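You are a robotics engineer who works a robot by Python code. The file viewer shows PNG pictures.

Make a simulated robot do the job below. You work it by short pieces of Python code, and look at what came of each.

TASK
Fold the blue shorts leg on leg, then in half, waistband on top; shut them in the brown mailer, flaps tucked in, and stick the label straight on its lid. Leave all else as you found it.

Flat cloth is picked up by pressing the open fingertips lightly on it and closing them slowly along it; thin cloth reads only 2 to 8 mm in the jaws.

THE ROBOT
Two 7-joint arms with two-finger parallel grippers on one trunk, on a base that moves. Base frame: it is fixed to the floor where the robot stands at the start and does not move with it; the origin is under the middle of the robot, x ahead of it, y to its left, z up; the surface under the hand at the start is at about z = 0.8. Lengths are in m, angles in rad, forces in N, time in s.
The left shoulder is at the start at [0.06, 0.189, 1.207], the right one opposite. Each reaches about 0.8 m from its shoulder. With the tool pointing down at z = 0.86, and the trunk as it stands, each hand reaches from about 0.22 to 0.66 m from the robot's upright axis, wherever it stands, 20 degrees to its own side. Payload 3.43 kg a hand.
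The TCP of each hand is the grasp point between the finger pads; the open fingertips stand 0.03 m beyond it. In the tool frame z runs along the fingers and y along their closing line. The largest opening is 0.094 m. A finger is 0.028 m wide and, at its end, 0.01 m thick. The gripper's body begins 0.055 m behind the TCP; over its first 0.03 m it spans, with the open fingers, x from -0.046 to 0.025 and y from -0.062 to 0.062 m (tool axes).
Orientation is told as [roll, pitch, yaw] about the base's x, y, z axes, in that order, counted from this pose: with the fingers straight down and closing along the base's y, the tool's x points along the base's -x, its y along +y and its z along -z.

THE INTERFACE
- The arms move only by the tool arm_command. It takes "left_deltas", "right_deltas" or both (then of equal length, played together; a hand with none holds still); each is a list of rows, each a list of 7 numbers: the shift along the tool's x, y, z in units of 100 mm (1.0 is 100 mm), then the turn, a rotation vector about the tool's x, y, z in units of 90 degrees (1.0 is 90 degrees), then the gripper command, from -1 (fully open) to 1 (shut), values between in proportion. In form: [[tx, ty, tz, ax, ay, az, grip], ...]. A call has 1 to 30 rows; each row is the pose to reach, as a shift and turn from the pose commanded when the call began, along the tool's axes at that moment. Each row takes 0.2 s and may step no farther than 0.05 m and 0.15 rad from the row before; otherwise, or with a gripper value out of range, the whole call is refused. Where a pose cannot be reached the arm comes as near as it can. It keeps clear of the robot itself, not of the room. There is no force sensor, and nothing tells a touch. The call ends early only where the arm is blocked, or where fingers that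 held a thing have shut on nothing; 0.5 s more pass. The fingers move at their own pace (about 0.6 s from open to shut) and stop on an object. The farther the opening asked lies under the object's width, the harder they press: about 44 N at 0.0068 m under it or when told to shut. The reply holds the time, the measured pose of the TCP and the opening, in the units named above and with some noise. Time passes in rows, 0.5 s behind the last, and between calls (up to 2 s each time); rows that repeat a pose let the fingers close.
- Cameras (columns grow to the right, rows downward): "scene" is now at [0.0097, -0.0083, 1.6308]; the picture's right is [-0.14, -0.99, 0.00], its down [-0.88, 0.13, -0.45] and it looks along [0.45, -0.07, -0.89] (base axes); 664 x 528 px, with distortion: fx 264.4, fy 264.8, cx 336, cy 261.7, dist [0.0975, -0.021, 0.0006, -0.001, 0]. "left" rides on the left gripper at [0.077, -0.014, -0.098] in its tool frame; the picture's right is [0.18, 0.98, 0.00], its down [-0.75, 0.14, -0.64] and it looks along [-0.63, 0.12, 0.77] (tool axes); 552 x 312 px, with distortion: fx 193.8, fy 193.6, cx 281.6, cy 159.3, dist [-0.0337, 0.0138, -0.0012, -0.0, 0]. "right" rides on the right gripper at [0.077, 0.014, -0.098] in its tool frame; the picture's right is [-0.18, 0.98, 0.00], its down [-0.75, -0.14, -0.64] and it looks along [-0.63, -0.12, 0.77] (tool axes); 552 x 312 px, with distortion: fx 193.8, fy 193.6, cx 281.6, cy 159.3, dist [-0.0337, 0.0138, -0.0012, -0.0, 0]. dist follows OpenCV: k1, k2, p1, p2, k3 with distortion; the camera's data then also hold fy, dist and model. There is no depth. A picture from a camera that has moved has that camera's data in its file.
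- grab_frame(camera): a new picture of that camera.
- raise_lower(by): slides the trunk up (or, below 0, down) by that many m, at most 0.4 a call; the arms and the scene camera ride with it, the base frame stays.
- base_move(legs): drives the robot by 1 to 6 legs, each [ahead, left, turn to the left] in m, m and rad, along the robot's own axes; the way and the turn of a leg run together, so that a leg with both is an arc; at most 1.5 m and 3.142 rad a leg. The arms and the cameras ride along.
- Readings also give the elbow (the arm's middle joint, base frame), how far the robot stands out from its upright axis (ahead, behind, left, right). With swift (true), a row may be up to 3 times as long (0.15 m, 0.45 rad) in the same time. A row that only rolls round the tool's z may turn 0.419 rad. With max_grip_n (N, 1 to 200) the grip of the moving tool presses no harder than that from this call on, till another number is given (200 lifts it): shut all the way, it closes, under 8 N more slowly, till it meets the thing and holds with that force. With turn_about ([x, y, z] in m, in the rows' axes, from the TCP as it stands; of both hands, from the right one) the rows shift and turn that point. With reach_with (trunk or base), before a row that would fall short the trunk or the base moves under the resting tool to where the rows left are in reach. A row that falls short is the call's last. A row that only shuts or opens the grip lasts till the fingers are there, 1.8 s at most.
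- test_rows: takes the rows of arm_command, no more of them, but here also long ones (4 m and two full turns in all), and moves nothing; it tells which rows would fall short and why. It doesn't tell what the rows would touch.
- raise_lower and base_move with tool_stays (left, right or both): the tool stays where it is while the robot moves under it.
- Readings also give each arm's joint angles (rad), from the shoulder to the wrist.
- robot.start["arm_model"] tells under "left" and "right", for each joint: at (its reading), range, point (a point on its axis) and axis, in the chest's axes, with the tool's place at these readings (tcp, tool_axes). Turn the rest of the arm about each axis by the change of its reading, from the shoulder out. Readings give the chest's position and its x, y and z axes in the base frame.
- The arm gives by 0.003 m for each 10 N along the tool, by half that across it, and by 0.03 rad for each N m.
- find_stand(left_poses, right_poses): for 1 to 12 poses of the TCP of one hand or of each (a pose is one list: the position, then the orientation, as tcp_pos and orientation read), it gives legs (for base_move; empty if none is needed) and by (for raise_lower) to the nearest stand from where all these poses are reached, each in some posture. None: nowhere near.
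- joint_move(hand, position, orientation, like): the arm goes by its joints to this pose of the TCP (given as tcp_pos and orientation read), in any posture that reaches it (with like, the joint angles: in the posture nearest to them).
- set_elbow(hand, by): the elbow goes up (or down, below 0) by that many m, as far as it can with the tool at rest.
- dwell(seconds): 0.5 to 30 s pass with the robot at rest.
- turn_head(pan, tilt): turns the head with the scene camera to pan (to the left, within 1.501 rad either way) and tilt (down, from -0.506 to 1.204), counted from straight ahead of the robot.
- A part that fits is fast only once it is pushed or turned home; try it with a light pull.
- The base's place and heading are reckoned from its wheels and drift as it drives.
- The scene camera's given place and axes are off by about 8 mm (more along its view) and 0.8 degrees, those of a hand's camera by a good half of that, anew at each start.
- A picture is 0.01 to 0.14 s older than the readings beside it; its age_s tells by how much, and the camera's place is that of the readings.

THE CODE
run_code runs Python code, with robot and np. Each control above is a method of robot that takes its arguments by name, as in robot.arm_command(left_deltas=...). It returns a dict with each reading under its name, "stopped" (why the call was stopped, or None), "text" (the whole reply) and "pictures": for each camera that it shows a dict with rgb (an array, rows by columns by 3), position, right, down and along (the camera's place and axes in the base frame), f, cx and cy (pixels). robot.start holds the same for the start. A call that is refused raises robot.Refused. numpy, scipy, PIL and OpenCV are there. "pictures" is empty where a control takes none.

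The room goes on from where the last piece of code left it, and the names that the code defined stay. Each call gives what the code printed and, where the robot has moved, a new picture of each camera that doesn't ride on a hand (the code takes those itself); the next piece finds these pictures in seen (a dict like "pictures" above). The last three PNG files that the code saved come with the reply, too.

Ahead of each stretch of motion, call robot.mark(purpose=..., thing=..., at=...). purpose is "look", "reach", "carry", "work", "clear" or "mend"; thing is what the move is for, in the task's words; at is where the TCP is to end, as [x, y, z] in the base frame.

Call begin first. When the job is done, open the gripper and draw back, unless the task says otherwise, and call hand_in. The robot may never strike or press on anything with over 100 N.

Request:
begin()

```text
The code runs in /workdir/runs/start0.
time: 0.0
left_tcp_pos: [0.384, 0.3177, 0.946]
left_orientation: [0.003, -0.009, 0.001]
left_gripper_width: 0.094
left_joint angles: [0.379, 0.531, 0.469, 1.845, 0.002, 0.286, -0.377]
left_elbow: [0.276, 0.275, 1.4011]
right_tcp_pos: [0.3507, -0.041, 0.9562]
right_orientation: [0.0, -0.005, -0.003]
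right_gripper_width: 0.094
right_joint angles: [-0.471, 0.464, 0.478, 1.939, -0.007, 0.253, 0.482]
right_elbow: [0.2558, -0.089, 1.4149]
trunk travel left (down, up): [-0.779, 0.211]
robot x, y, heading: [-0.002, 0.0006, -0.0]
stands out: [0.43, 0.23, 0.38, 0.28]
chest position: [0.0016, 0.001, 1.207]
chest axes: [[1.0, 0.0, -0.0015], [0.0, 1.0, -0.0009], [0.0015, 0.0009, 1.0]]
head pan, tilt: [-0.143, 1.098]
at 0 s; pictures: scene
```

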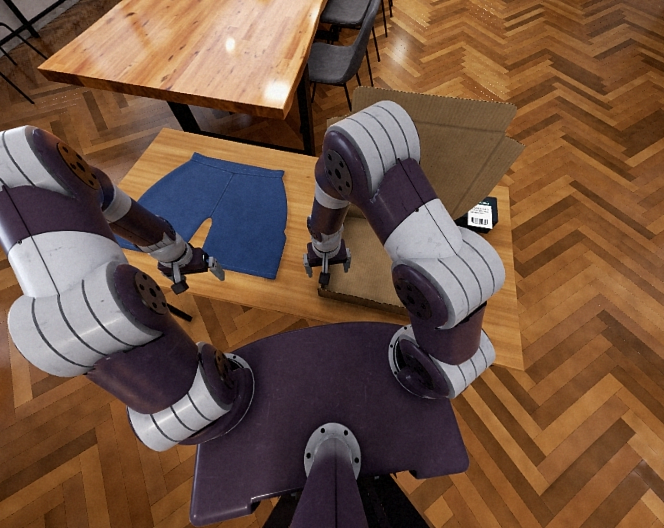

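```python
from PIL import Image
import cv2, json
print(robot.start.keys())
print(robot.start['text'])
def save(p,name,s=1):
    im=Image.fromarray(p['rgb'])
    if s!=1: im=im.resize((int(im.width*s),int(im.height*s)),Image.LANCZOS)
    im.save(name)
P={}
for c in ['scene','left','right']:
    r=robot.grab_frame(camera=c)
    P[c]=r['pictures'][c]
    print(c,{k:v for k,v in P[c].items() if k!='rgb'})
    save(P[c],c+'.png',2)
print(robot.start['arm_model'])
print([m for m in dir(robot) if not m.startswith('_')])
```

```text
dict_keys(['stopped', 'text', 'time', 'left_tcp_pos', 'left_orientation', 'left_gripper_width', 'left_joint angles', 'left_elbow', 'right_tcp_pos', 'right_orientation', 'right_gripper_width', 'right_joint angles', 'right_elbow', 'trunk travel left (down, up)', 'robot x, y, heading', 'stands out', 'chest position', 'chest axes', 'head pan, tilt', 'pictures', 'arm_model'])
time: 0.0
left_tcp_pos: [0.384, 0.3177, 0.946]
left_orientation: [0.003, -0.009, 0.001]
left_gripper_width: 0.094
left_joint angles: [0.379, 0.531, 0.469, 1.845, 0.002, 0.286, -0.377]
left_elbow: [0.276, 0.275, 1.4011]
right_tcp_pos: [0.3507, -0.041, 0.9562]
right_orientation: [0.0, -0.005, -0.003]
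right_gripper_width: 0.094
right_joint angles: [-0.471, 0.464, 0.478, 1.939, -0.007, 0.253, 0.482]
right_elbow: [0.2558, -0.089, 1.4149]
trunk travel left (down, up): [-0.779, 0.211]
robot x, y, heading: [-0.002, 0.0006, -0.0]
stands out: [0.43, 0.23, 0.38, 0.28]
chest position: [0.0016, 0.001, 1.207]
chest axes: [[1.0, 0.0, -0.0015], [0.0, 1.0, -0.0009], [0.0015, 0.0009, 1.0]]
head pan, tilt: [-0.143, 1.098]
scene {'position': array([ 0.0097, -0.0083,  1.6308]), 'right': array([-0.1435, -0.9897,  0.0011]), 'down': array([-0.8821,  0.1274, -0.4536]), 'along': array([ 0.4487, -0.066 , -0.8912]), 'f': 264.4, 'cx': 336.0, 'cy': 261.7, 'fy': 264.8, 'dist': array([ 0.0975, -0.021 ,  0.0006, -0.001 ,  0.    ]), 'model': 'radial', 'age_s': 0.036}
left {'position': array([0.306 , 0.3024, 1.0435]), 'right': array([-0.1857,  0.9826,  0.0021]), 'down': array([0.7482, 0.1399, 0.6485]), 'along': array([ 0.6369,  0.122 , -0.7612]), 'f': 193.8, 'cx': 281.6, 'cy': 159.3, 'fy': 193.6, 'dist': array([-0.0337,  0.0138, -0.0012, -0.    ,  0.    ]), 'model': 'radial', 'age_s': 0.044}
right {'position': array([ 0.2732, -0.0263,  1.053 ]), 'right': array([0.1878, 0.9822, 0.0027]), 'down': array([ 0.7498, -0.145 ,  0.6456]), 'along': array([ 0.6345, -0.1193, -0.7637]), 'f': 193.8, 'cx': 281.6, 'cy': 159.3, 'fy': 193.6, 'dist': array([-0.0337,  0.0138, -0.0012, -0.    ,  0.    ]), 'model': 'radial', 'age_s': 0.044}
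{'left': {'at': [0.37821, 0.53041, 0.47002, 1.84481, 0.00087, 0.28606, -0.37682], 'range': [[-2.25147, 2.25147], [-0.31416, 2.70526], [-0.45379, 1.65806], [0.03491, 2.56563], [-2.86234, 2.86234], [-2.00713, 0.95993], [-3.00197, 3.00197]], 'point': [[0.0583, 0.1878, -0.0993], [0.0582, 0.1878, 0.0007], [0.1326, 0.2173, 0.1378], [0.2741, 0.2735, 0.1946], [0.3285, 0.2952, 0.122], [0.3787, 0.3152, -0.0538], [0.3795, 0.3155, -0.1238]], 'axis': [[-0.0015, -0.0009, 1.0], [-0.3693, 0.9293, 0.0003], [-0.3693, 0.9293, 0.0003], [-0.3693, 0.9293, 0.0003], [-0.2729, -0.1087, 0.9559], [-0.3701, 0.929, 0.0], [-0.0112, -0.0045, 0.9999]], 'slides': [False, False, False, False, False, False, False], 'tcp': [0.381, 0.3161, -0.2588], 'tool_axes': [[-0.9999, -0.0023, -0.0113], [-0.0023, 1.0, 0.0045], [0.0112, 0.0045, -0.9999]]}, 'right': {'at': [-0.47124, 0.46513, 0.47787, 1.93906, -0.00663, 0.25272, 0.48084], 'range': [[-2.25147, 2.25147], [-0.31416, 2.70526], [-0.45379, 1.65806], [0.03491, 2.56563], [-2.86234, 2.86234], [-2.00713, 0.95993], [-3.00197, 3.00197]], 'point': [[0.0583, -0.1898, -0.0997], [0.0582, -0.1899, 0.0003], [0.1214, -0.1577, 0.1423], [0.2539, -0.0902, 0.2078], [0.3037, -0.0648, 0.1332], [0.346, -0.0432, -0.0445], [0.3466, -0.043, -0.1145]], 'axis': [[0.0015, 0.0009, -1.0], [-0.454, 0.891, 0.0001], [-0.454, 0.891, 0.0001], [-0.454, 0.891, 0.0001], [0.2302, 0.1174, -0.966], [-0.4598, 0.888, -0.0016], [0.0084, 0.0026, -1.0]], 'slides': [False, False, False, False, False, False, False], 'tcp': [0.3478, -0.0427, -0.2495], 'tool_axes': [[-1.0, 0.0031, -0.0084], [0.0031, 1.0, 0.0026], [0.0084, 0.0026, -1.0]]}}
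['Refused', 'start']
at 0 s; pictures: scene.png, left.png, right.png
```

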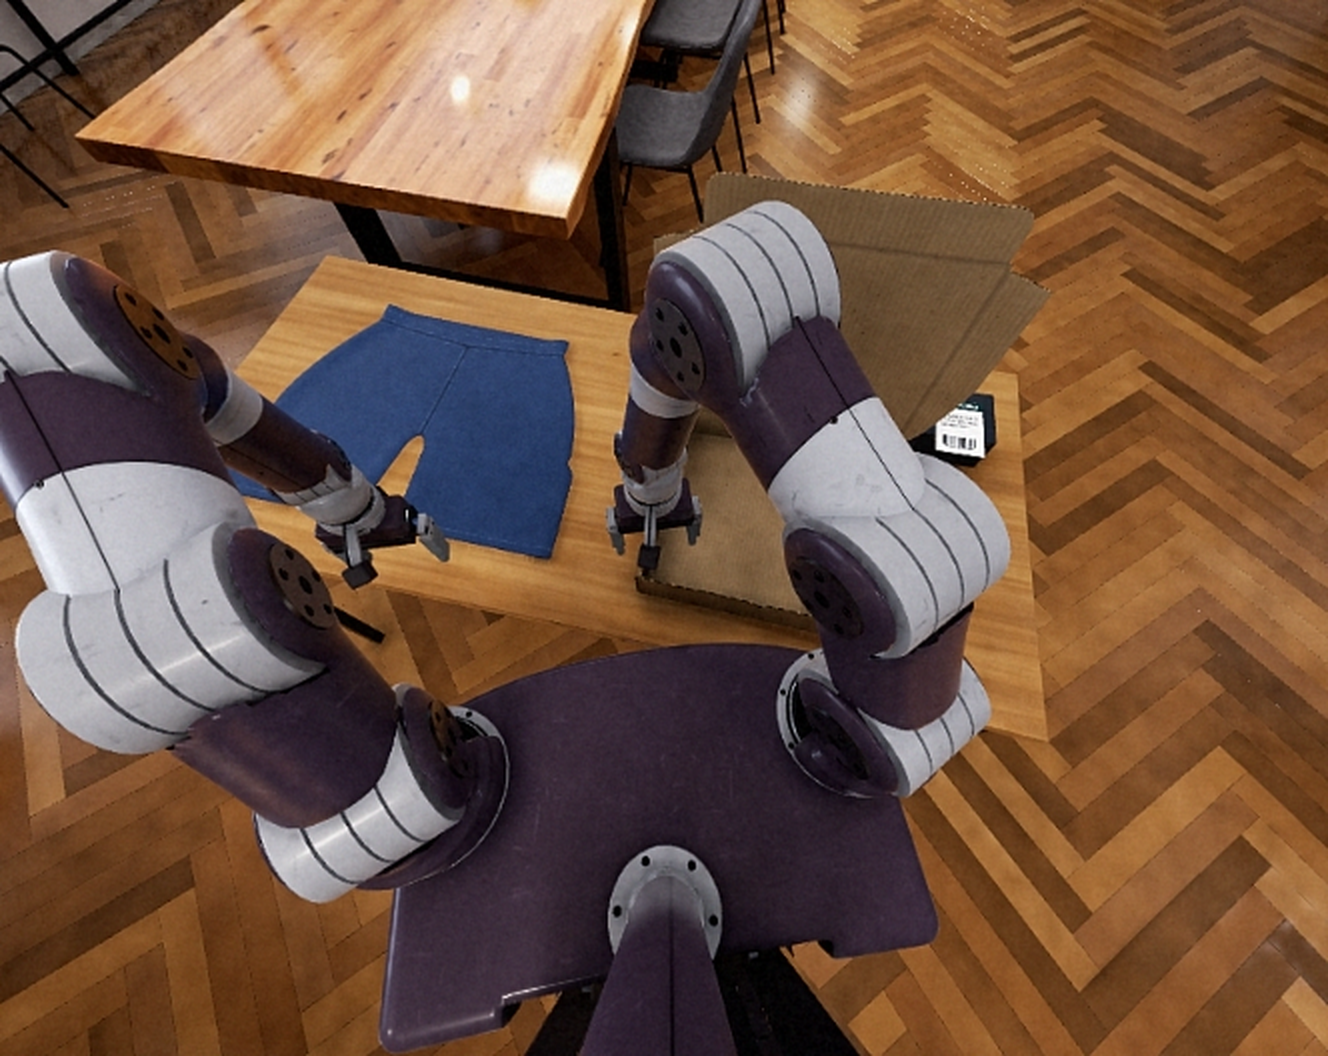

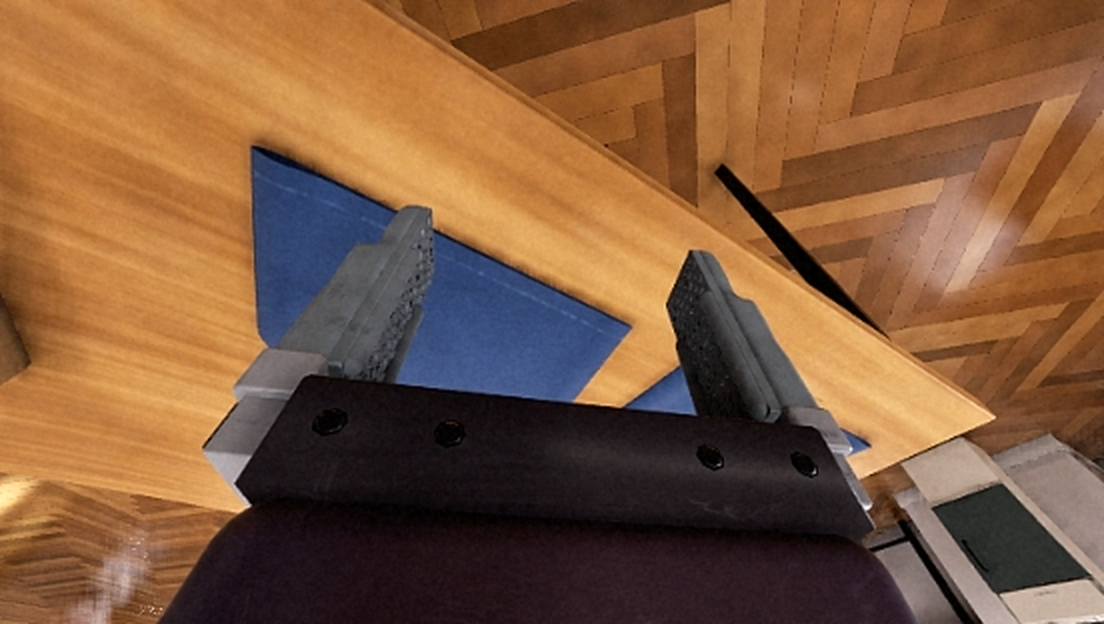

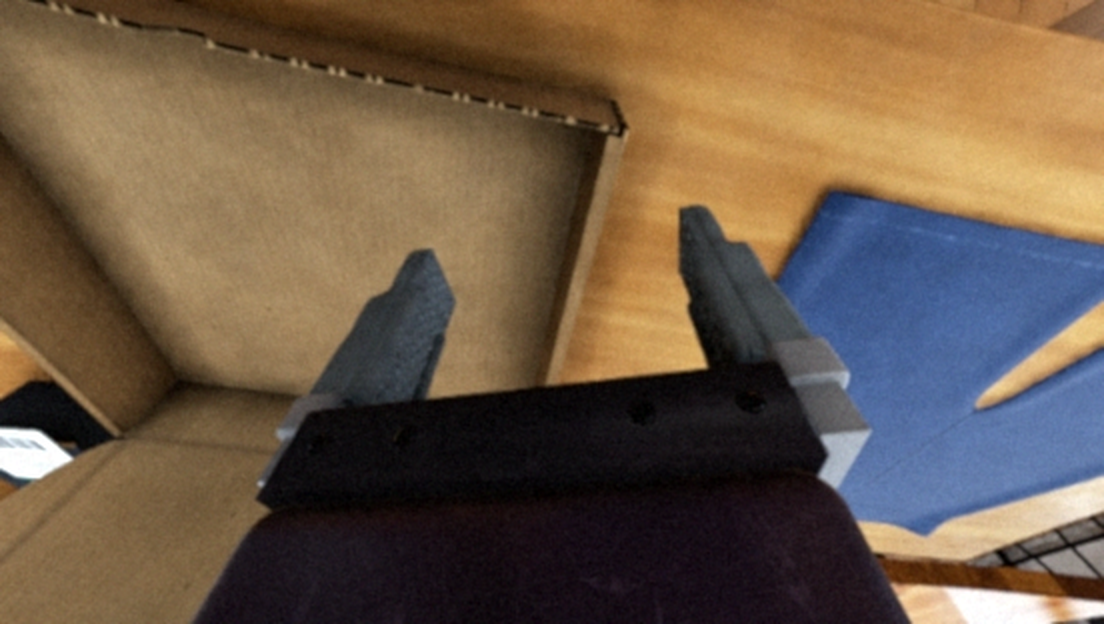

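```python
from scipy.spatial.transform import Rotation as Rot
np.set_printoptions(precision=4,suppress=True)
def Kof(p): return np.array([[p['f'],0,p['cx']],[0,p['fy'],p['cy']],[0,0,1.]])
def Rof(p): return np.array([p['right'],p['down'],p['along']])
def ray(p,uv):
    n=cv2.undistortPointsIter(np.array([[uv]],float),Kof(p),np.array(p['dist'],float),None,None,(3,100,1e-9))[0,0]
    d=Rof(p).T@np.array([n[0],n[1],1.]); return d/np.linalg.norm(d)
def onz(p,uv,z):
    d=ray(p,uv); o=np.array(p['position']); return o+d*(z-o[2])/d[2]
def proj(p,X):
    X=np.atleast_2d(np.array(X,float)); Xc=(X-p['position'])@Rof(p).T
    uv,_=cv2.projectPoints(Xc,np.zeros(3),np.zeros(3),Kof(p),np.array(p['dist'],float))
    return uv[:,0,:]
def tri(*obs):
    A=np.zeros((3,3));b=np.zeros(3)
    for p,uv in obs:
        d=ray(p,uv);M=np.eye(3)-np.outer(d,d);A+=M;b+=M@p['position']
    X=np.linalg.solve(A,b)
    err=[np.linalg.norm(np.cross(ray(p,uv),X-p['position'])) for p,uv in obs]
    return X,np.round(err,4)
def crop(p,box,name,s=4,grid=20,gain=1.0):
    x0,y0,x1,y1=box
    im=np.clip(p['rgb'][y0:y1,x0:x1].astype(float)*gain,0,255).astype(np.uint8)
    im=cv2.resize(im,None,fx=s,fy=s,interpolation=cv2.INTER_CUBIC).copy()
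    if grid:
        for x in range((x0+grid-1)//grid*grid,x1,grid):
            X=int((x-x0+.5)*s); cv2.line(im,(X,0),(X,8),(255,255,0),1); cv2.putText(im,str(x),(X-10,20),0,.35,(255,255,0),1)
        for y in range((y0+grid-1)//grid*grid,y1,grid):
            Y=int((y-y0+.5)*s); cv2.line(im,(0,Y),(8,Y),(255,255,0),1); cv2.putText(im,str(y),(10,Y+4),0,.35,(255,255,0),1)
        for x in range((x0+grid-1)//grid*grid,x1,grid):
            for y in range((y0+grid-1)//grid*grid,y1,grid):
                cv2.circle(im,(int((x-x0+.5)*s),int((y-y0+.5)*s)),1,(255,255,0),-1)
    Image.fromarray(im).save(name)
def ortho(p,z,xr,yr,name=None,res=0.001,grid=0.05,gain=1.0):
    xs=np.arange(xr[1],xr[0],-res); ys=np.arange(yr[1],yr[0],-res)
    X,Y=np.meshgrid(xs,ys,indexing='ij')
    Pw=np.stack([X.ravel(),Y.ravel(),np.full(X.size,z)],1)
    Xc=(Pw-p['position'])@Rof(p).T
    bad=Xc[:,2]<0.01
    Xc[bad,2]=1
    a=Xc[:,0]/Xc[:,2];b=Xc[:,1]/Xc[:,2];r2=a*a+b*b
    bad|=r2>3.5
    k1,k2,p1,p2,k3=p['dist']
    f=1+k1*r2+k2*r2*r2+k3*r2**3
    u=p['f']*(a*f+2*p1*a*b+p2*(r2+2*a*a))+p['cx']; v=p['fy']*(b*f+p1*(r2+2*b*b)+2*p2*a*b)+p['cy']
    u[bad]=-10
    im=cv2.remap(p['rgb'],u.reshape(X.shape).astype(np.float32),v.reshape(X.shape).astype(np.float32),cv2.INTER_CUBIC)
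    im=np.clip(im*float(gain),0,255).astype(np.uint8)
    raw=im.copy()
    if grid:
        for x in np.arange(np.ceil(xr[0]/grid)*grid,xr[1],grid):
            i=int(round((xr[1]-x)/res)); cv2.putText(im,'%.2f'%x,(2,i+4),0,.38,(255,255,255),1)
            for y in np.arange(np.ceil(yr[0]/grid)*grid,yr[1],grid):
                j=int(round((yr[1]-y)/res)); cv2.drawMarker(im,(j,i),(255,255,0),cv2.MARKER_CROSS,5,1)
        for y in np.arange(np.ceil(yr[0]/grid)*grid,yr[1],grid):
            j=int(round((yr[1]-y)/res)); cv2.putText(im,'%.2f'%y,(j-14,12),0,.38,(255,255,255),1)
    if name: Image.fromarray(im).save(name)
    return raw
S0=P['scene'];L0=P['left'];R0=P['right']
crop(S0,(100,110,340,320),'a.png',5)
crop(S0,(300,70,560,380),'b.png',4)
ortho(S0,0.8,(0.1,0.95),(-0.75,0.85),'c.png',res=0.0012)
print(tri((S0,(275,279)),(L0,(126,73)),(R0,(415.5,96))))
print(tri((S0,(210.5,217.5)),(R0,(488,204))))
print(tri((S0,(319,294)),(R0,(307,50))))
```

```text
(array([0.4021, 0.1374, 0.8025]), array([0.0121, 0.0066, 0.0065]))
(array([0.6969, 0.3686, 0.7917]), array([0.0108, 0.0108]))
(array([0.3387, 0.0017, 0.7397]), array([0.0024, 0.0024]))
at 0 s; pictures: a.png, b.png, c.png
```

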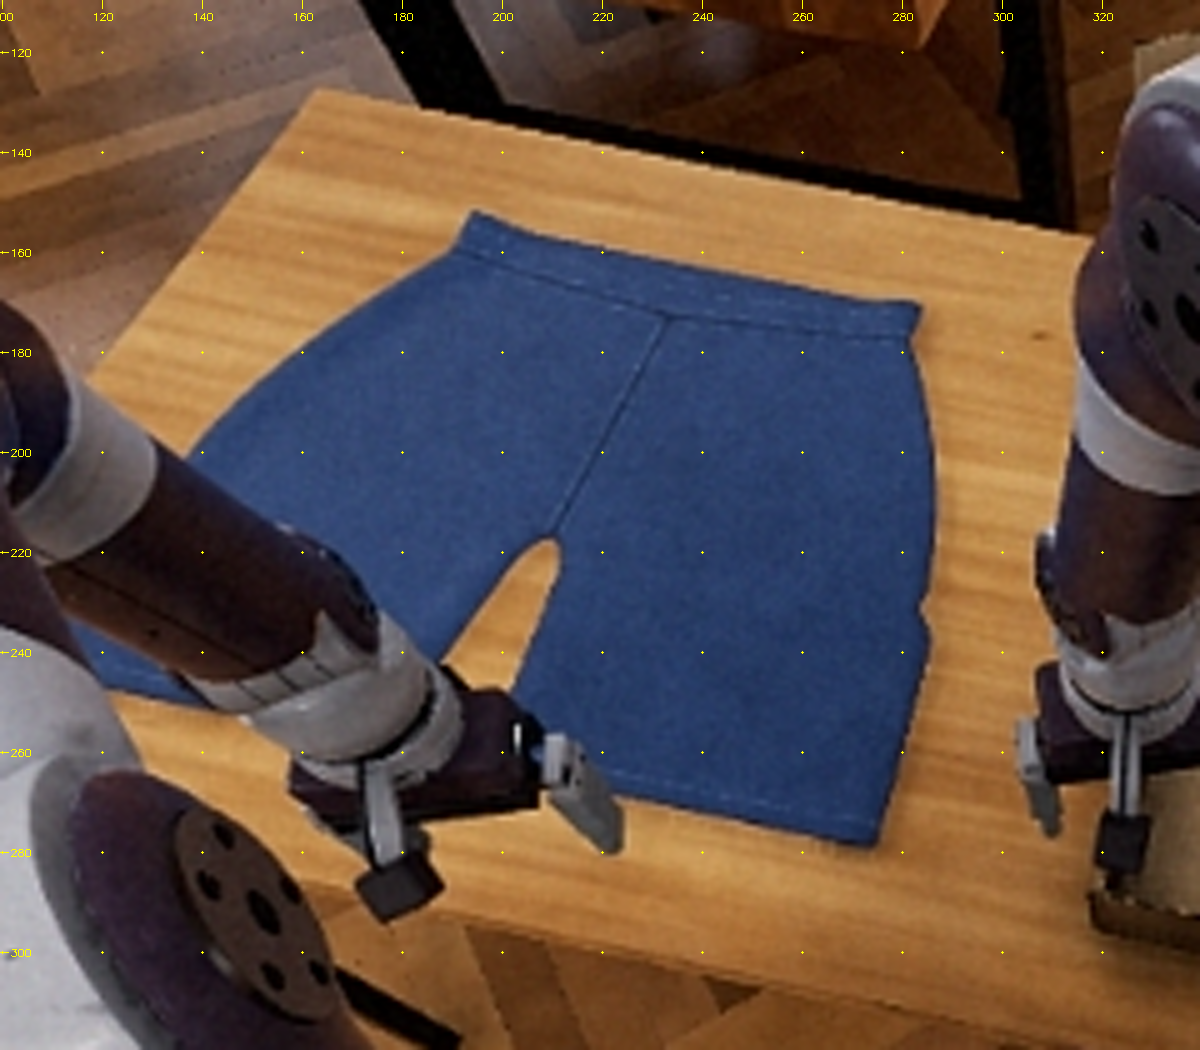

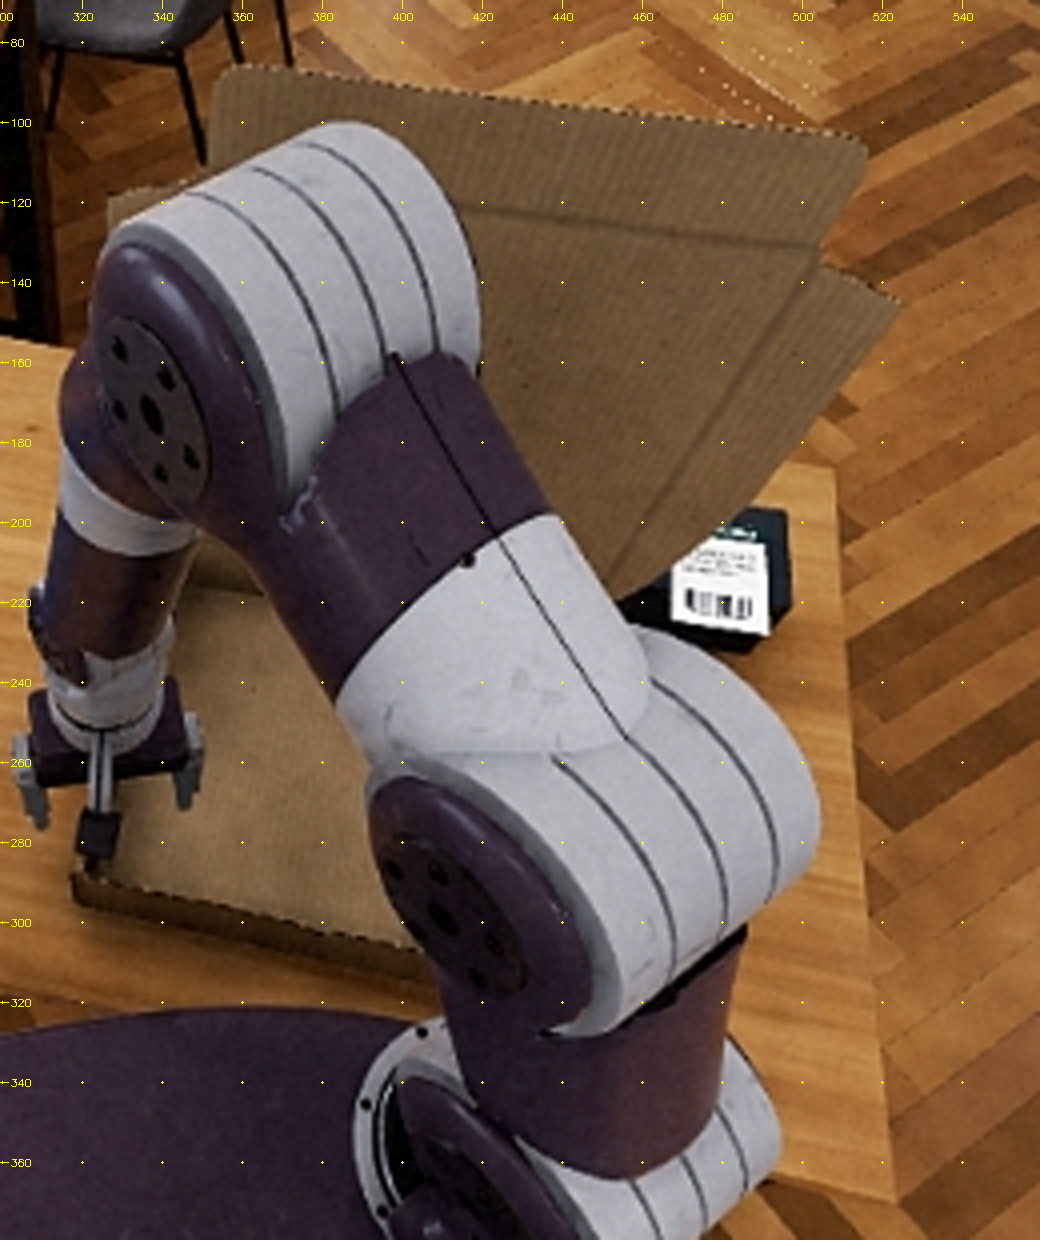

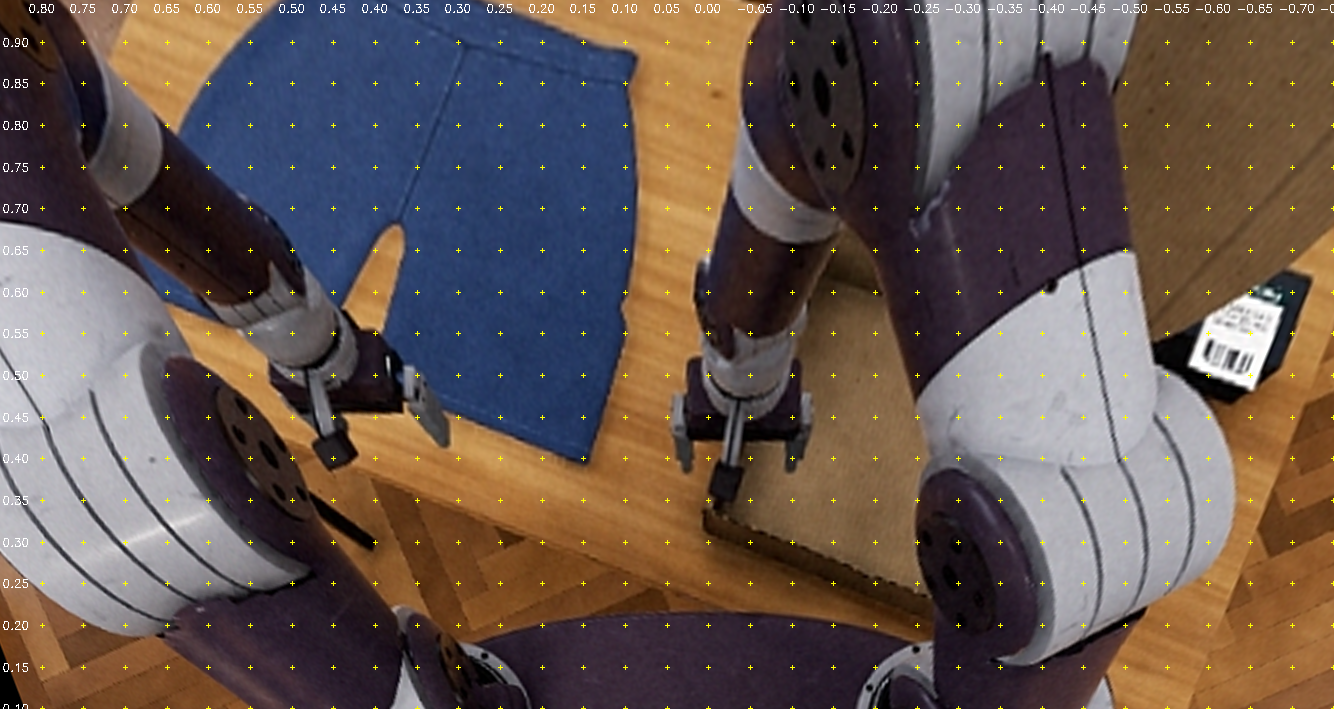

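```python
def avg(c,n=6):
    ps=[robot.grab_frame(camera=c)['pictures'][c] for i in range(n)]
    p=dict(ps[-1]); p['rgb']=np.mean([q['rgb'].astype(float) for q in ps],0).round().astype(np.uint8)
    for k in ['position','right','down','along']: p[k]=np.mean([q[k] for q in ps],0)
    return p
S0=avg('scene');L0=avg('left');R0=avg('right')
for n,uv in dict(farleft=(163,127.3),farright=(508,186),nearright=(523,369.5),near1=(168,288),near2=(310,318.5),far1=(317,157),wl=(194,151.5),wr=(283.8,170),wm=(233,173),crotch=(210,217),hemr=(274.7,278.5),boxfl=(318,288),boxflb=(318.5,295),leftedge=(118,184)).items():
    print(n,onz(S0,uv,0.8))
print('L');
for n,uv in dict(hemr=(126,73),hemri=(316,162.5),heml=(435,223),corner=(498,208),e1=(190,3)).items(): print(n,onz(L0,uv,0.8))
print('R')
for n,uv in dict(hemr=(415.5,96),crotch=(488,204),wl=(463,267),boxflb=(307,50),boxinbackright=(89,191)).items(): print(n,onz(R0,uv,0.8))
print(tri((L0,(126,73)),(R0,(415.5,96))))
crop(R0,(0,0,330,312),'a.png',4,gain=1.3)
crop(S0,(430,170,530,250),'b.png',10,grid=10,gain=1.3)
crop(L0,(0,0,552,312),'c.png',2,gain=1.1)
```

```text
farleft [1.1988 0.5928 0.8   ]
farright [ 0.6626 -0.7906  0.8   ]
nearright [ 0.0178 -0.5411  0.8   ]
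near1 [0.4115 0.4829 0.8   ]
near2 [0.2406 0.0404 0.8   ]
far1 [ 0.9432 -0.0615  0.8   ]
wl [1.0356 0.4533 0.8   ]
wr [0.887  0.0853 0.8   ]
wm [0.8952 0.2921 0.8   ]
crotch [0.6822 0.3717 0.8   ]
hemr [0.3945 0.1453 0.8   ]
boxfl [0.3389 0.004  0.8   ]
boxflb [0.3142 0.0051 0.8   ]
leftedge [0.8831 0.7175 0.8   ]
L
hemr [0.4097 0.1308 0.8   ]
hemri [0.5061 0.3994 0.8   ]
heml [0.6382 0.7347 0.8   ]
corner [0.5608 0.8292 0.8   ]
e1 [0.3271 0.2148 0.8   ]
R
hemr [0.4075 0.1338 0.8   ]
crotch [0.6967 0.3547 0.8   ]
wl [1.0728 0.4489 0.8   ]
boxflb [ 0.3253 -0.0055  0.8   ]
boxinbackright [ 0.4926 -0.465   0.8   ]
(array([0.4076, 0.1327, 0.8021]), array([0.0011, 0.0011]))
at 0 s; pictures: a.png, b.png, c.png
```

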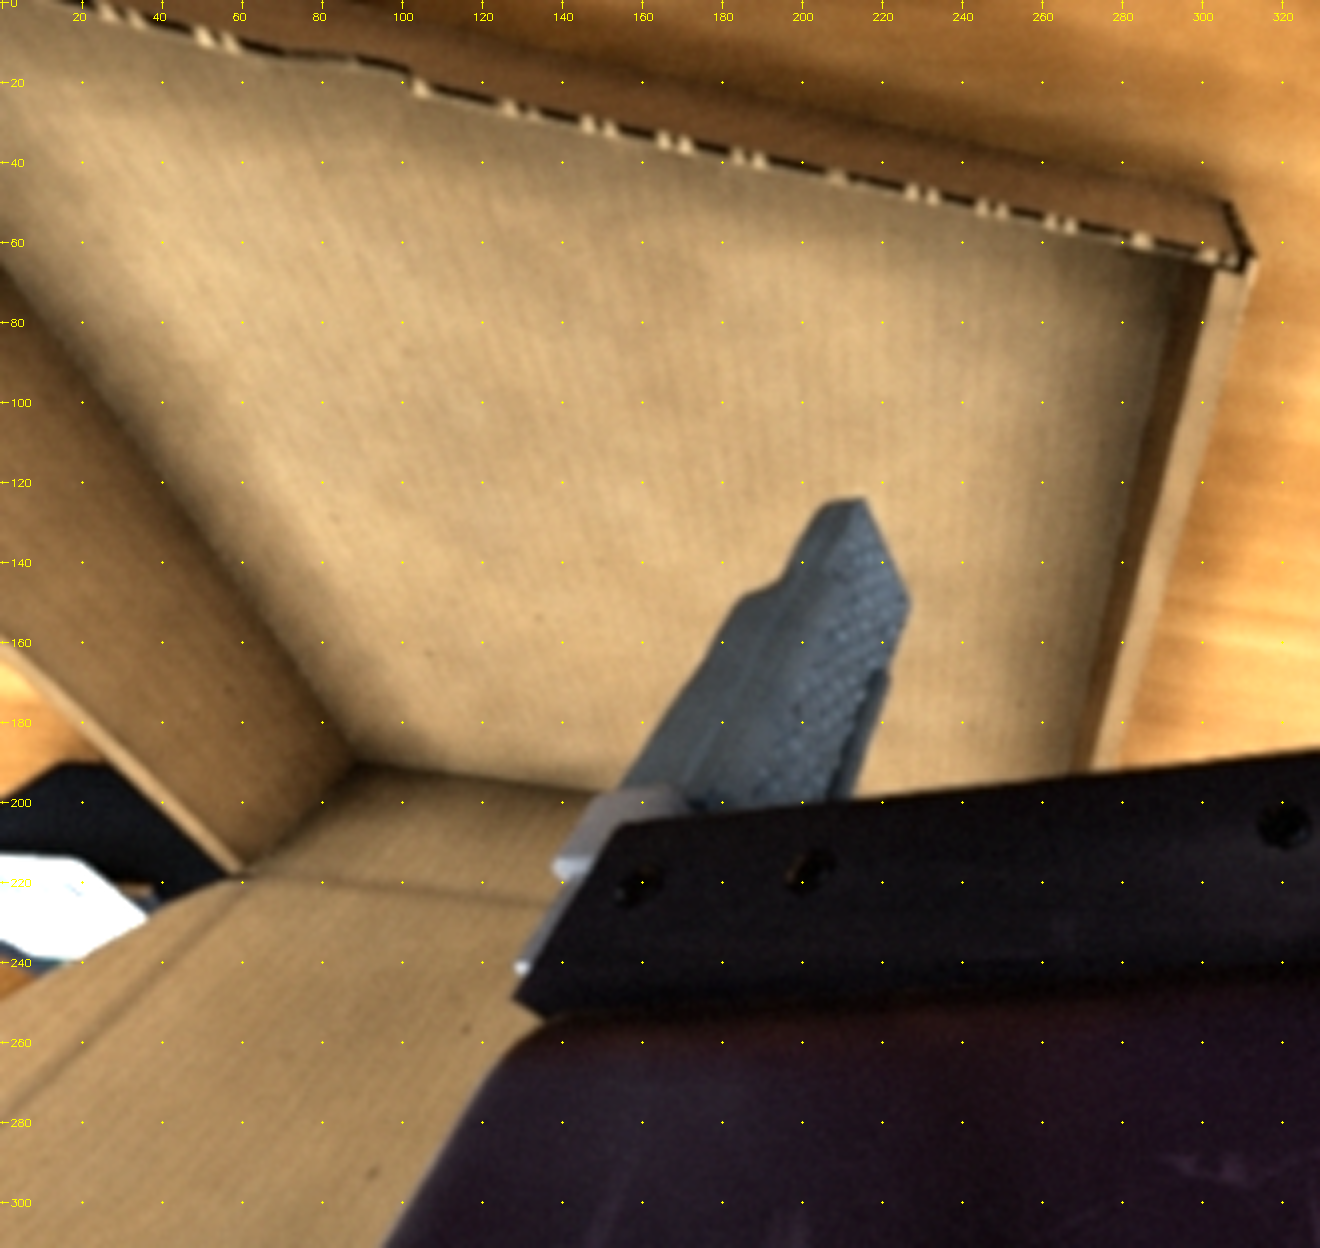

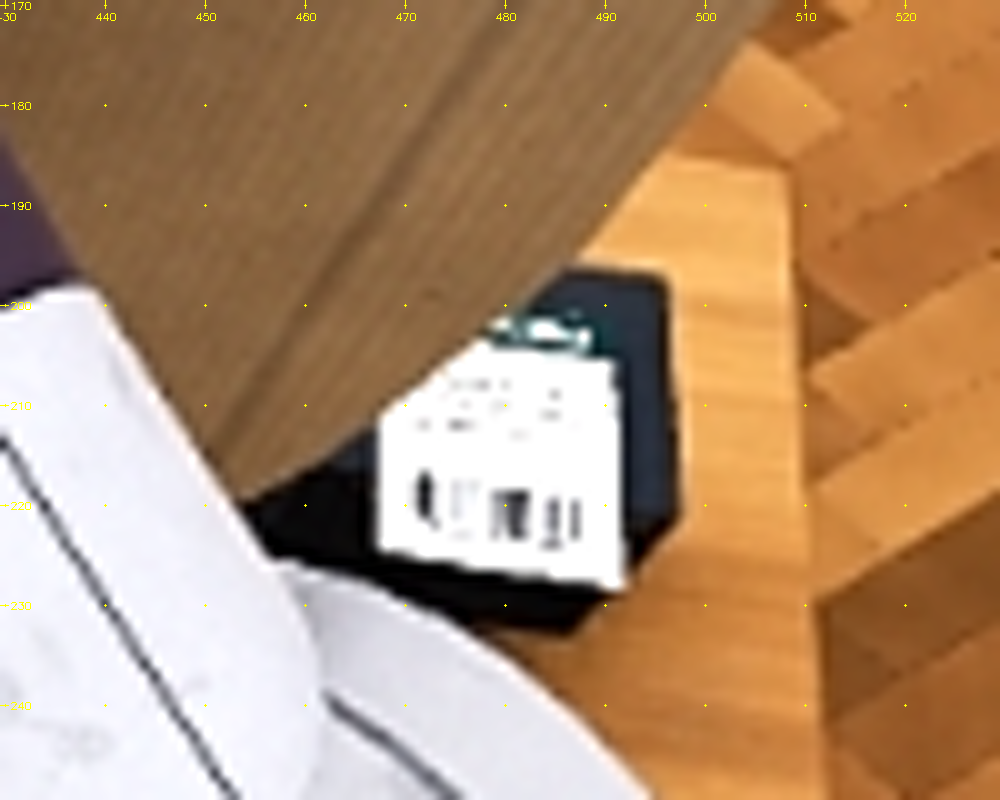

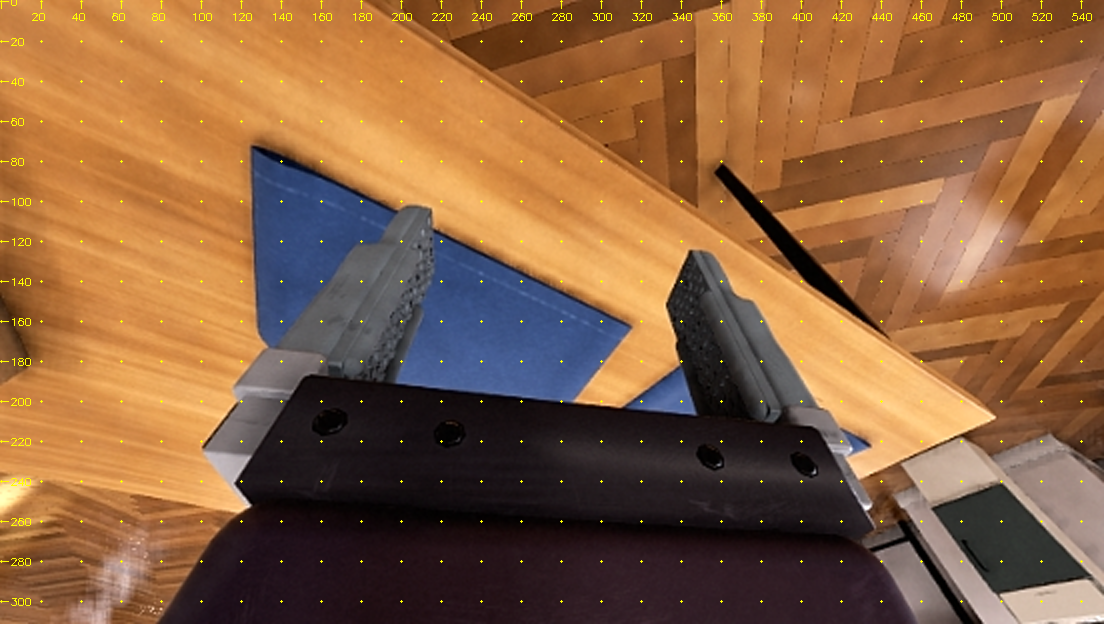

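```python
TH=np.radians(-21.0)
RT=Rot.from_euler('z',TH).as_matrix()
def W(p): return RT@np.array(p,float)      # table frame -> base frame
def T(p): return RT.T@np.array(p,float)
RD=np.diag([-1.,1,-1])
def o2R(o): return Rot.from_euler('xyz',o).as_matrix()@RD
def R2o(R): return Rot.from_matrix(R@RD).as_euler('xyz')
ST=dict(robot.start)
def meas(h,r=None):
    r=r or ST
    return np.array(r[h+'_tcp_pos'],float),o2R(r[h+'_orientation'])
CMD={h:meas(h) for h in ['left','right']}
GR={'left':-1.,'right':-1.}
def row(h,p,R,g,base=None):
    p0,R0_=base or CMD[h]
    return list(map(float,list(R0_.T@(p-p0)/0.1)+list(Rot.from_matrix(R0_.T@R).as_rotvec()/(np.pi/2))+[g]))
def Ry(a): return Rot.from_euler('y',a,degrees=True).as_matrix()
def Rx(a): return Rot.from_euler('x',a,degrees=True).as_matrix()
def Rz(a): return Rot.from_euler('z',a,degrees=True).as_matrix()
for z in [0.78,0.6]:
  for y in [0.0,-0.19]:
    rows=[row('right',np.array([0.3,y,z]),Ry(45)@RD,1)]+[row('right',np.array([x,y,z]),Ry(45)@RD,1) for x in np.arange(0.26,-0.12,-0.03)]
    r=robot.test_rows(right_deltas=rows)
    print(z,y,r['text'])
print(T(onz(L0,(360,85),0.02)),T(onz(L0,(440,165),0.02)),T(onz(S0,(190,319),0.02)))
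crop(S0,(180,400,480,528),'a.png',4,gain=2.5)
```

```text
0.78 0.0 right hand would fall short: row 1, 10, 11, 12, 13, 14 (row 1: joint 6 at its end (1 is at the shoulder); short by 0.016 m and 0.07 rad; no clear posture reaches the last pose from here; it does with the base -0.141 m ahead and 0.141 to the left; with reach_with the robot looks for a place from which the rows are in reach)
0.78 -0.19 right hand would fall short: row 12, 13, 14 (row 12: the arm would meet the robot's body; short by 0.019 m and 0.0 rad; the last pose is in reach with the trunk moved by 0.05 m; with reach_with the robot looks for a place from which the rows are in reach)
0.6 0.0 right hand would fall short: row 1, 2, 3, 4, 5, 6, 7, 8, 9, 10, 11, 12, 13, 14 (row 1: joint 6 at its end (1 is at the shoulder); short by 0.065 m and 0.14 rad; no clear posture reaches the last pose from here; it does with the base -0.141 m ahead and 0.141 to the left; with reach_with the robot looks for a place from which the rows are in reach)
0.6 -0.19 right hand would fall short: row 1, 2, 14 (row 1: the arm would meet the robot's body; short by 0.04 m and 0.087 rad; the last pose is in reach with the trunk moved by -0.05 m; with reach_with the robot looks for a place from which the rows are in reach)
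[0.2642 0.9336 0.02  ] [0.3628 1.8614 0.02  ] [0.2442 0.9421 0.02  ]
at 0 s; pictures: scene, a.png
```

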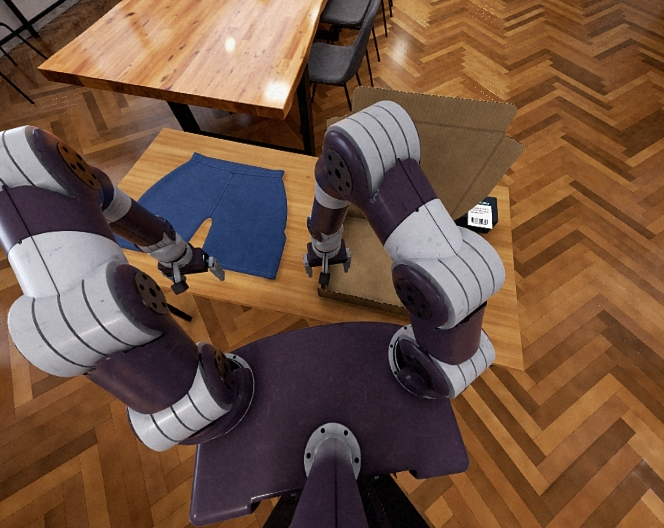

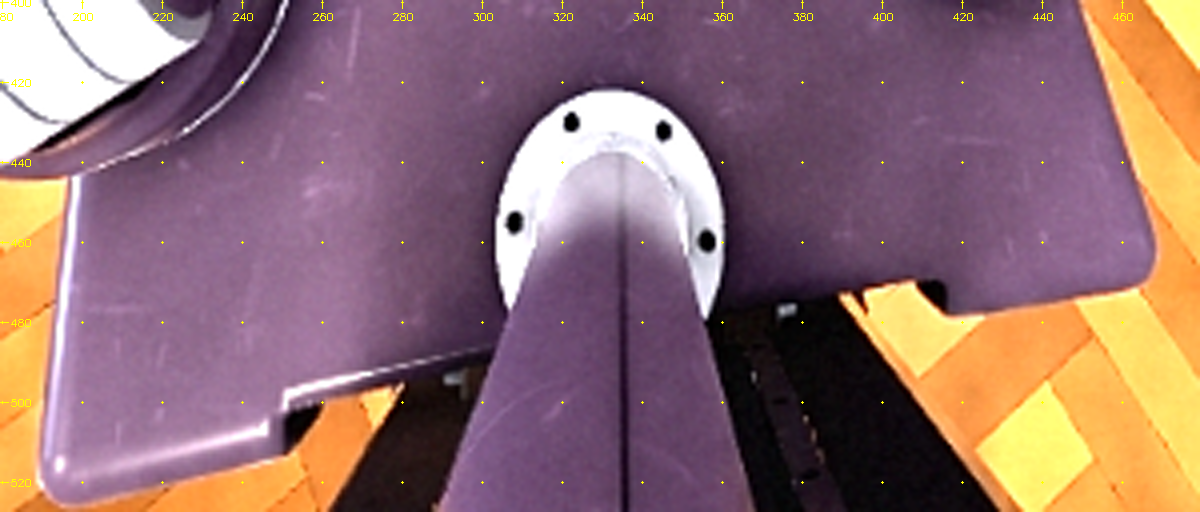

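```python
import re
for z in [0.95,0.88,0.82,0.76]:
  for y in [0.0,-0.1,-0.19]:
   for ang in [45]:
    xs=np.arange(0.14,-0.16,-0.02)
    rows=[row('right',np.array([0.25,y,max(z,0.85)]),Ry(20)@RD,1)]+[row('right',np.array([x,y,z]),Ry(ang)@RD,1) for x in xs]
    r=robot.test_rows(right_deltas=rows)
    t=r['text']
    m=re.search(r'\(row (\d+): ([^;]*;[^;]*)',t)
    print(z,y,(round(xs[int(m.group(1))-2],2),m.group(1),m.group(2)) if m else t)
print(r.keys())
```

```text
0.95 0.0 (np.float64(0.14), '2', "the arm would meet the robot's body; short by 0.046 m and 0.175 rad")
0.95 -0.1 (np.float64(0.14), '2', "the arm would meet the robot's body; short by 0.044 m and 0.175 rad")
0.95 -0.19 (np.float64(0.14), '2', "the arm would meet the robot's body; short by 0.044 m and 0.175 rad")
0.88 0.0 (np.float64(0.14), '2', "the arm would meet the robot's body; short by 0.044 m and 0.175 rad")
0.88 -0.1 (np.float64(0.14), '2', "the arm would meet the robot's body; short by 0.043 m and 0.157 rad")
0.88 -0.19 (np.float64(0.14), '2', "the arm would meet the robot's body; short by 0.043 m and 0.157 rad")
0.82 0.0 (np.float64(0.04), '7', "the arm would meet the robot's body; short by 0.005 m and 0.0 rad")
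0.82 -0.1 (np.float64(0.0), '9', "the arm would meet the robot's body; short by 0.018 m and 0.0 rad")
0.82 -0.19 (np.float64(0.0), '9', "the arm would meet the robot's body; short by 0.015 m and 0.0 rad")
0.76 0.0 (np.float64(0.02), '8', "the arm would meet the robot's body; short by 0.015 m and 0.0 rad")
0.76 -0.1 (np.float64(-0.04), '11', "the arm would meet the robot's body; short by 0.019 m and 0.0 rad")
0.76 -0.19 (np.float64(-0.1), '14', "the arm would meet the robot's body; short by 0.015 m and 0.0 rad")
dict_keys(['stopped', 'text', 'right hand would fall short', 'pictures'])
at 0 s; pictures: scene
```

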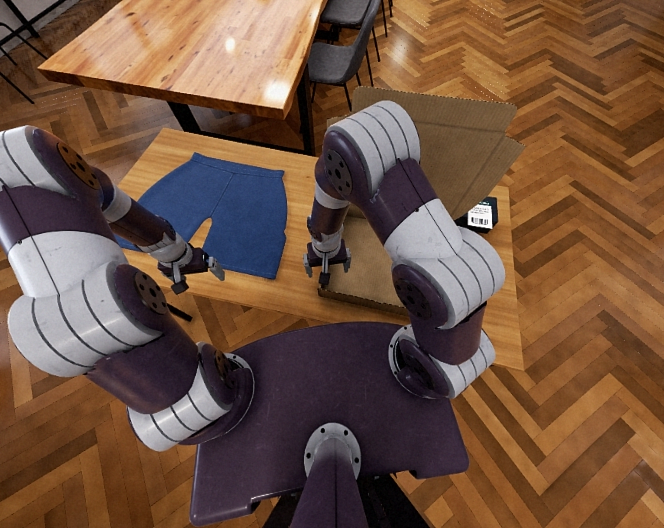

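```python
import time
t0=time.time()
def fs(h,p,R):
    try:
        r=robot.find_stand(**{h+'_poses':[list(map(float,p))+list(map(float,R2o(R)))]})
        return r['text']
    except robot.Refused as e: return 'REF '+str(e)
for (x,y) in [(0.4,-0.19),(0.3,-0.19),(0.24,-0.19),(0.18,-0.19),(0.24,0),(0.18,0)]:
    print(x,y,fs('right',[x,y,0.08],Ry(35)@RD),time.time()-t0)
for (x,y) in [(0.1,-0.4),(0.1,-0.33),(0.1,-0.28),(0.1,-0.23)]:
    print(x,y,fs('right',[x,y,0.08],Rz(-90)@Ry(35)@RD),time.time()-t0)
```

```text
0.4 -0.19 legs: [[0.075, 0.0, 0.0]]
by: -0.7 0.19078683853149414
0.3 -0.19 legs: []
by: -0.7 0.3388102054595947
0.24 -0.19 legs: [[-0.075, 0.0, 0.0]]
by: -0.7 0.49149441719055176
0.18 -0.19 legs: [[0.0, 0.15, 0.0]]
by: -0.6 0.6345202922821045
0.24 0 legs: [[-0.075, 0.075, 0.0]]
by: -0.7 0.7823987007141113
0.18 0 legs: [[-0.15, 0.15, 0.0]]
by: -0.7 0.9662127494812012
0.1 -0.4 legs: []
by: -0.7 1.1223163604736328
0.1 -0.33 legs: []
by: -0.6 1.2612378597259521
0.1 -0.28 legs: []
by: -0.6 1.4046623706817627
0.1 -0.23 legs: [[0.0, 0.075, 0.0]]
by: -0.6 1.5494680404663086
at 0 s; pictures: scene
```

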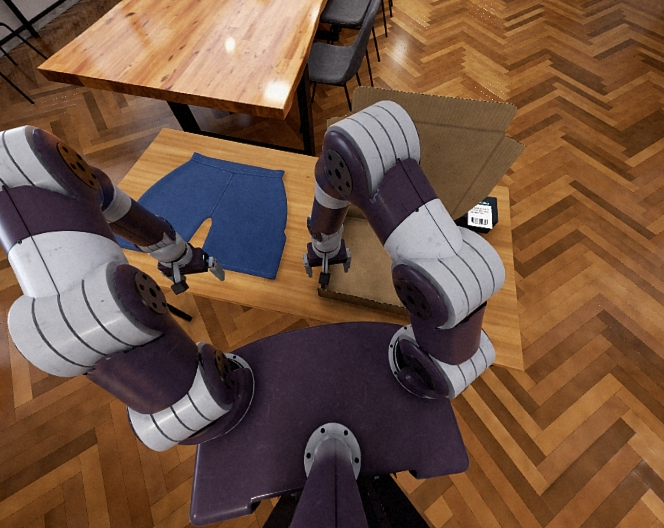

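```python
for ang in [20,0,-20,-40,-60,-75,-90,-110]:
    out=[]
    for rr in np.arange(0.18,0.40,0.02):
        p=[rr*np.cos(np.radians(ang)),rr*np.sin(np.radians(ang)),0.08]
        ok=False
        for tl in [35,50]:
            t=fs('right',p,Rz(ang)@Ry(tl)@RD)
            if 'legs: []' in t: ok=True;break
        out.append('%.2f%s'%(rr,'+' if ok else '-'))
    print(ang,' '.join(out))
```

```text
20 0.18- 0.20- 0.22- 0.24- 0.26- 0.28- 0.30- 0.32- 0.34- 0.36- 0.38- 0.40-
0 0.18- 0.20- 0.22- 0.24- 0.26- 0.28+ 0.30+ 0.32- 0.34- 0.36- 0.38- 0.40-
-20 0.18- 0.20- 0.22- 0.24- 0.26- 0.28- 0.30+ 0.32+ 0.34+ 0.36+ 0.38- 0.40-
-40 0.18- 0.20- 0.22- 0.24- 0.26- 0.28- 0.30- 0.32+ 0.34+ 0.36+ 0.38+ 0.40+
-60 0.18- 0.20- 0.22- 0.24- 0.26- 0.28- 0.30+ 0.32+ 0.34+ 0.36+ 0.38+ 0.40+
-75 0.18- 0.20- 0.22- 0.24- 0.26+ 0.28+ 0.30+ 0.32+ 0.34+ 0.36+ 0.38+ 0.40+
-90 0.18- 0.20- 0.22- 0.24+ 0.26+ 0.28+ 0.30+ 0.32+ 0.34+ 0.36+ 0.38+ 0.40+
-110 0.18- 0.20- 0.22- 0.24- 0.26- 0.28- 0.30- 0.32- 0.34+ 0.36+ 0.38+ 0.40+
at 0 s; pictures: scene
```

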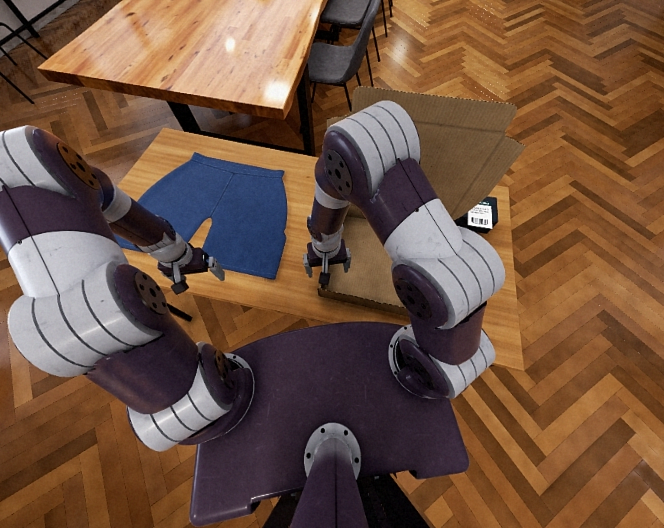

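```python
def base_now():
    x,y,a=ST['robot x, y, heading']; return np.array([x,y,0.]),Rot.from_euler('z',a).as_matrix()
def hypo(p,R,stand,dz=0):
    # table-frame pose as it would be seen from stand=(u,v,heading deg), mapped onto the present base
    Rs=Rz(stand[2]); pr=Rs.T@(np.array(p,float)-np.array([stand[0],stand[1],dz])); Rr=Rs.T@R
    b,Rb=base_now(); return b+Rb@pr,Rb@Rr
def test(stand,Lp=None,Rp=None,dz=0):
    kw={}
    if Lp: kw['left_deltas']=[row('left',*hypo(p,R,stand,dz),1) for p,R in Lp]
    if Rp: kw['right_deltas']=[row('right',*hypo(p,R,stand,dz),1) for p,R in Rp]
    t=robot.test_rows(**kw)['text']
    return re.sub(r'; (no clear|the last|it does|with reach|another)[^)]*','',t).replace('\n',' | ')
def foldpath(tl,tr,n=10,vc=0.59):
    Lp=[(np.array([0.355,vc+0.29,0.92]),RD)];Rp=[(np.array([0.77,vc+0.17,0.90]),Ry(-tr)@RD)]
    Lp.append((np.array([0.355,vc+0.29,0.83]),RD));Rp.append((np.array([0.78,vc+0.17,0.83]),Ry(-tr)@RD))
    for t in np.linspace(0,1,n+1):
        s=1-2*t; h=(1-abs(s))*0.85
        Lp.append((np.array([0.355,vc+0.265*s,0.83+0.265*h]),Rx(-tl*min(1,t*1.3))@RD))
        Rp.append((np.array([0.78,vc+0.145*s,0.83+0.145*h]),Ry(-tr)@RD))
    return Lp,Rp
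print(Rx(-40)@RD@[0,0,1],Ry(-30)@RD@[0,0,1])
for stand in [(0.10,0.60,10),(0.12,0.55,0),(0.12,0.50,10),(0.13,0.50,0),(0.12,0.45,10),(0.10,0.5,20)]:
    for tl in [30,50]:
        print(stand,tl,test(stand,*foldpath(tl,40)))
```

```text
[ 0.     -0.6428 -0.766 ] [ 0.5    0.    -0.866]
(0.1, 0.6, 10) 30 left hand would fall short: row 7, 8, 9, 10, 11, 12, 13 (row 7: the arm would meet the robot's body; short by 0.058 m and 0.052 rad) | right hand would fall short: row 2 (row 2: the arm is stretched; short by 0.022 m and 0.0 rad)
(0.1, 0.6, 10) 50 left hand would fall short: row 7, 8, 9, 10, 11, 12, 13 (row 7: the arm would meet the robot's body; short by 0.032 m and 0.052 rad) | right hand would fall short: row 2 (row 2: the arm is stretched; short by 0.022 m and 0.0 rad)
(0.12, 0.55, 0) 30 left hand would fall short: row 5, 6, 7, 8, 9, 10, 11, 12, 13 (row 5: the arm would meet the robot's body; short by 0.052 m and 0.052 rad) | right hand would fall short: row 1, 2, 3, 4, 5 (row 1: the arm is stretched; short by 0.034 m and 0.052 rad)
(0.12, 0.55, 0) 50 left hand would fall short: row 5, 6, 7, 8, 9, 10, 11, 12, 13 (row 5: the arm would meet the robot's body; short by 0.045 m and 0.07 rad) | right hand would fall short: row 1, 2, 3, 4, 5 (row 1: the arm is stretched; short by 0.034 m and 0.052 rad)
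(0.12, 0.5, 10) 30 left hand would fall short: row 6, 7, 8, 9, 10, 11, 12, 13 (row 6: the arm would meet the robot's body; short by 0.016 m and 0.017 rad) | right hand would fall short: row 1, 2, 3, 4 (row 1: the arm is stretched; short by 0.036 m and 0.07 rad)
(0.12, 0.5, 10) 50 left hand would fall short: row 7, 8, 9, 10, 11, 12, 13 (row 7: the arm would meet the robot's body; short by 0.058 m and 0.087 rad) | right hand would fall short: row 1, 2, 3, 4 (row 1: the arm is stretched; short by 0.036 m and 0.07 rad)
(0.13, 0.5, 0) 30 left hand would fall short: row 6, 7, 8, 9, 10, 11, 12, 13 (row 6: the arm would meet the robot's body; short by 0.058 m and 0.052 rad) | right hand would fall short: row 1, 2, 3, 4, 5 (row 1: the arm is stretched; short by 0.065 m and 0.105 rad)
(0.13, 0.5, 0) 50 left hand would fall short: row 6, 7, 8, 9, 10, 11, 12, 13 (row 6: the arm would meet the robot's body; short by 0.041 m and 0.07 rad) | right hand would fall short: row 1, 2, 3, 4, 5 (row 1: the arm is stretched; short by 0.065 m and 0.105 rad)
(0.12, 0.45, 10) 30 left hand would fall short: row 9, 10, 11, 12, 13 (row 9: the arm would meet the robot's body; short by 0.009 m and 0.0 rad) | right hand would fall short: row 1, 2, 3, 4, 5, 6 (row 1: the arm is stretched; short by 0.076 m and 0.14 rad)
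(0.12, 0.45, 10) 50 left hand would fall short: row 9, 10, 11, 12, 13 (row 9: the arm would meet the robot's body; short by 0.016 m and 0.035 rad) | right hand would fall short: row 1, 2, 3, 4, 5, 6 (row 1: the arm is stretched; short by 0.076 m and 0.14 rad)
(0.1, 0.5, 20) 30 left hand would fall short: row 10, 11, 12, 13 (row 10: the arm would meet the robot's body; short by 0.055 m and 0.052 rad) | right hand would fall short: row 1, 2, 3, 4 (row 1: the arm is stretched; short by 0.014 m and 0.035 rad)
(0.1, 0.5, 20) 50 left hand would fall short: row 10, 11, 12, 13 (row 10: the arm would meet the robot's body; short by 0.022 m and 0.035 rad) | right hand would fall short: row 1, 2, 3, 4 (row 1: the arm is stretched; short by 0.014 m and 0.035 rad)
at 0 s; pictures: scene
```

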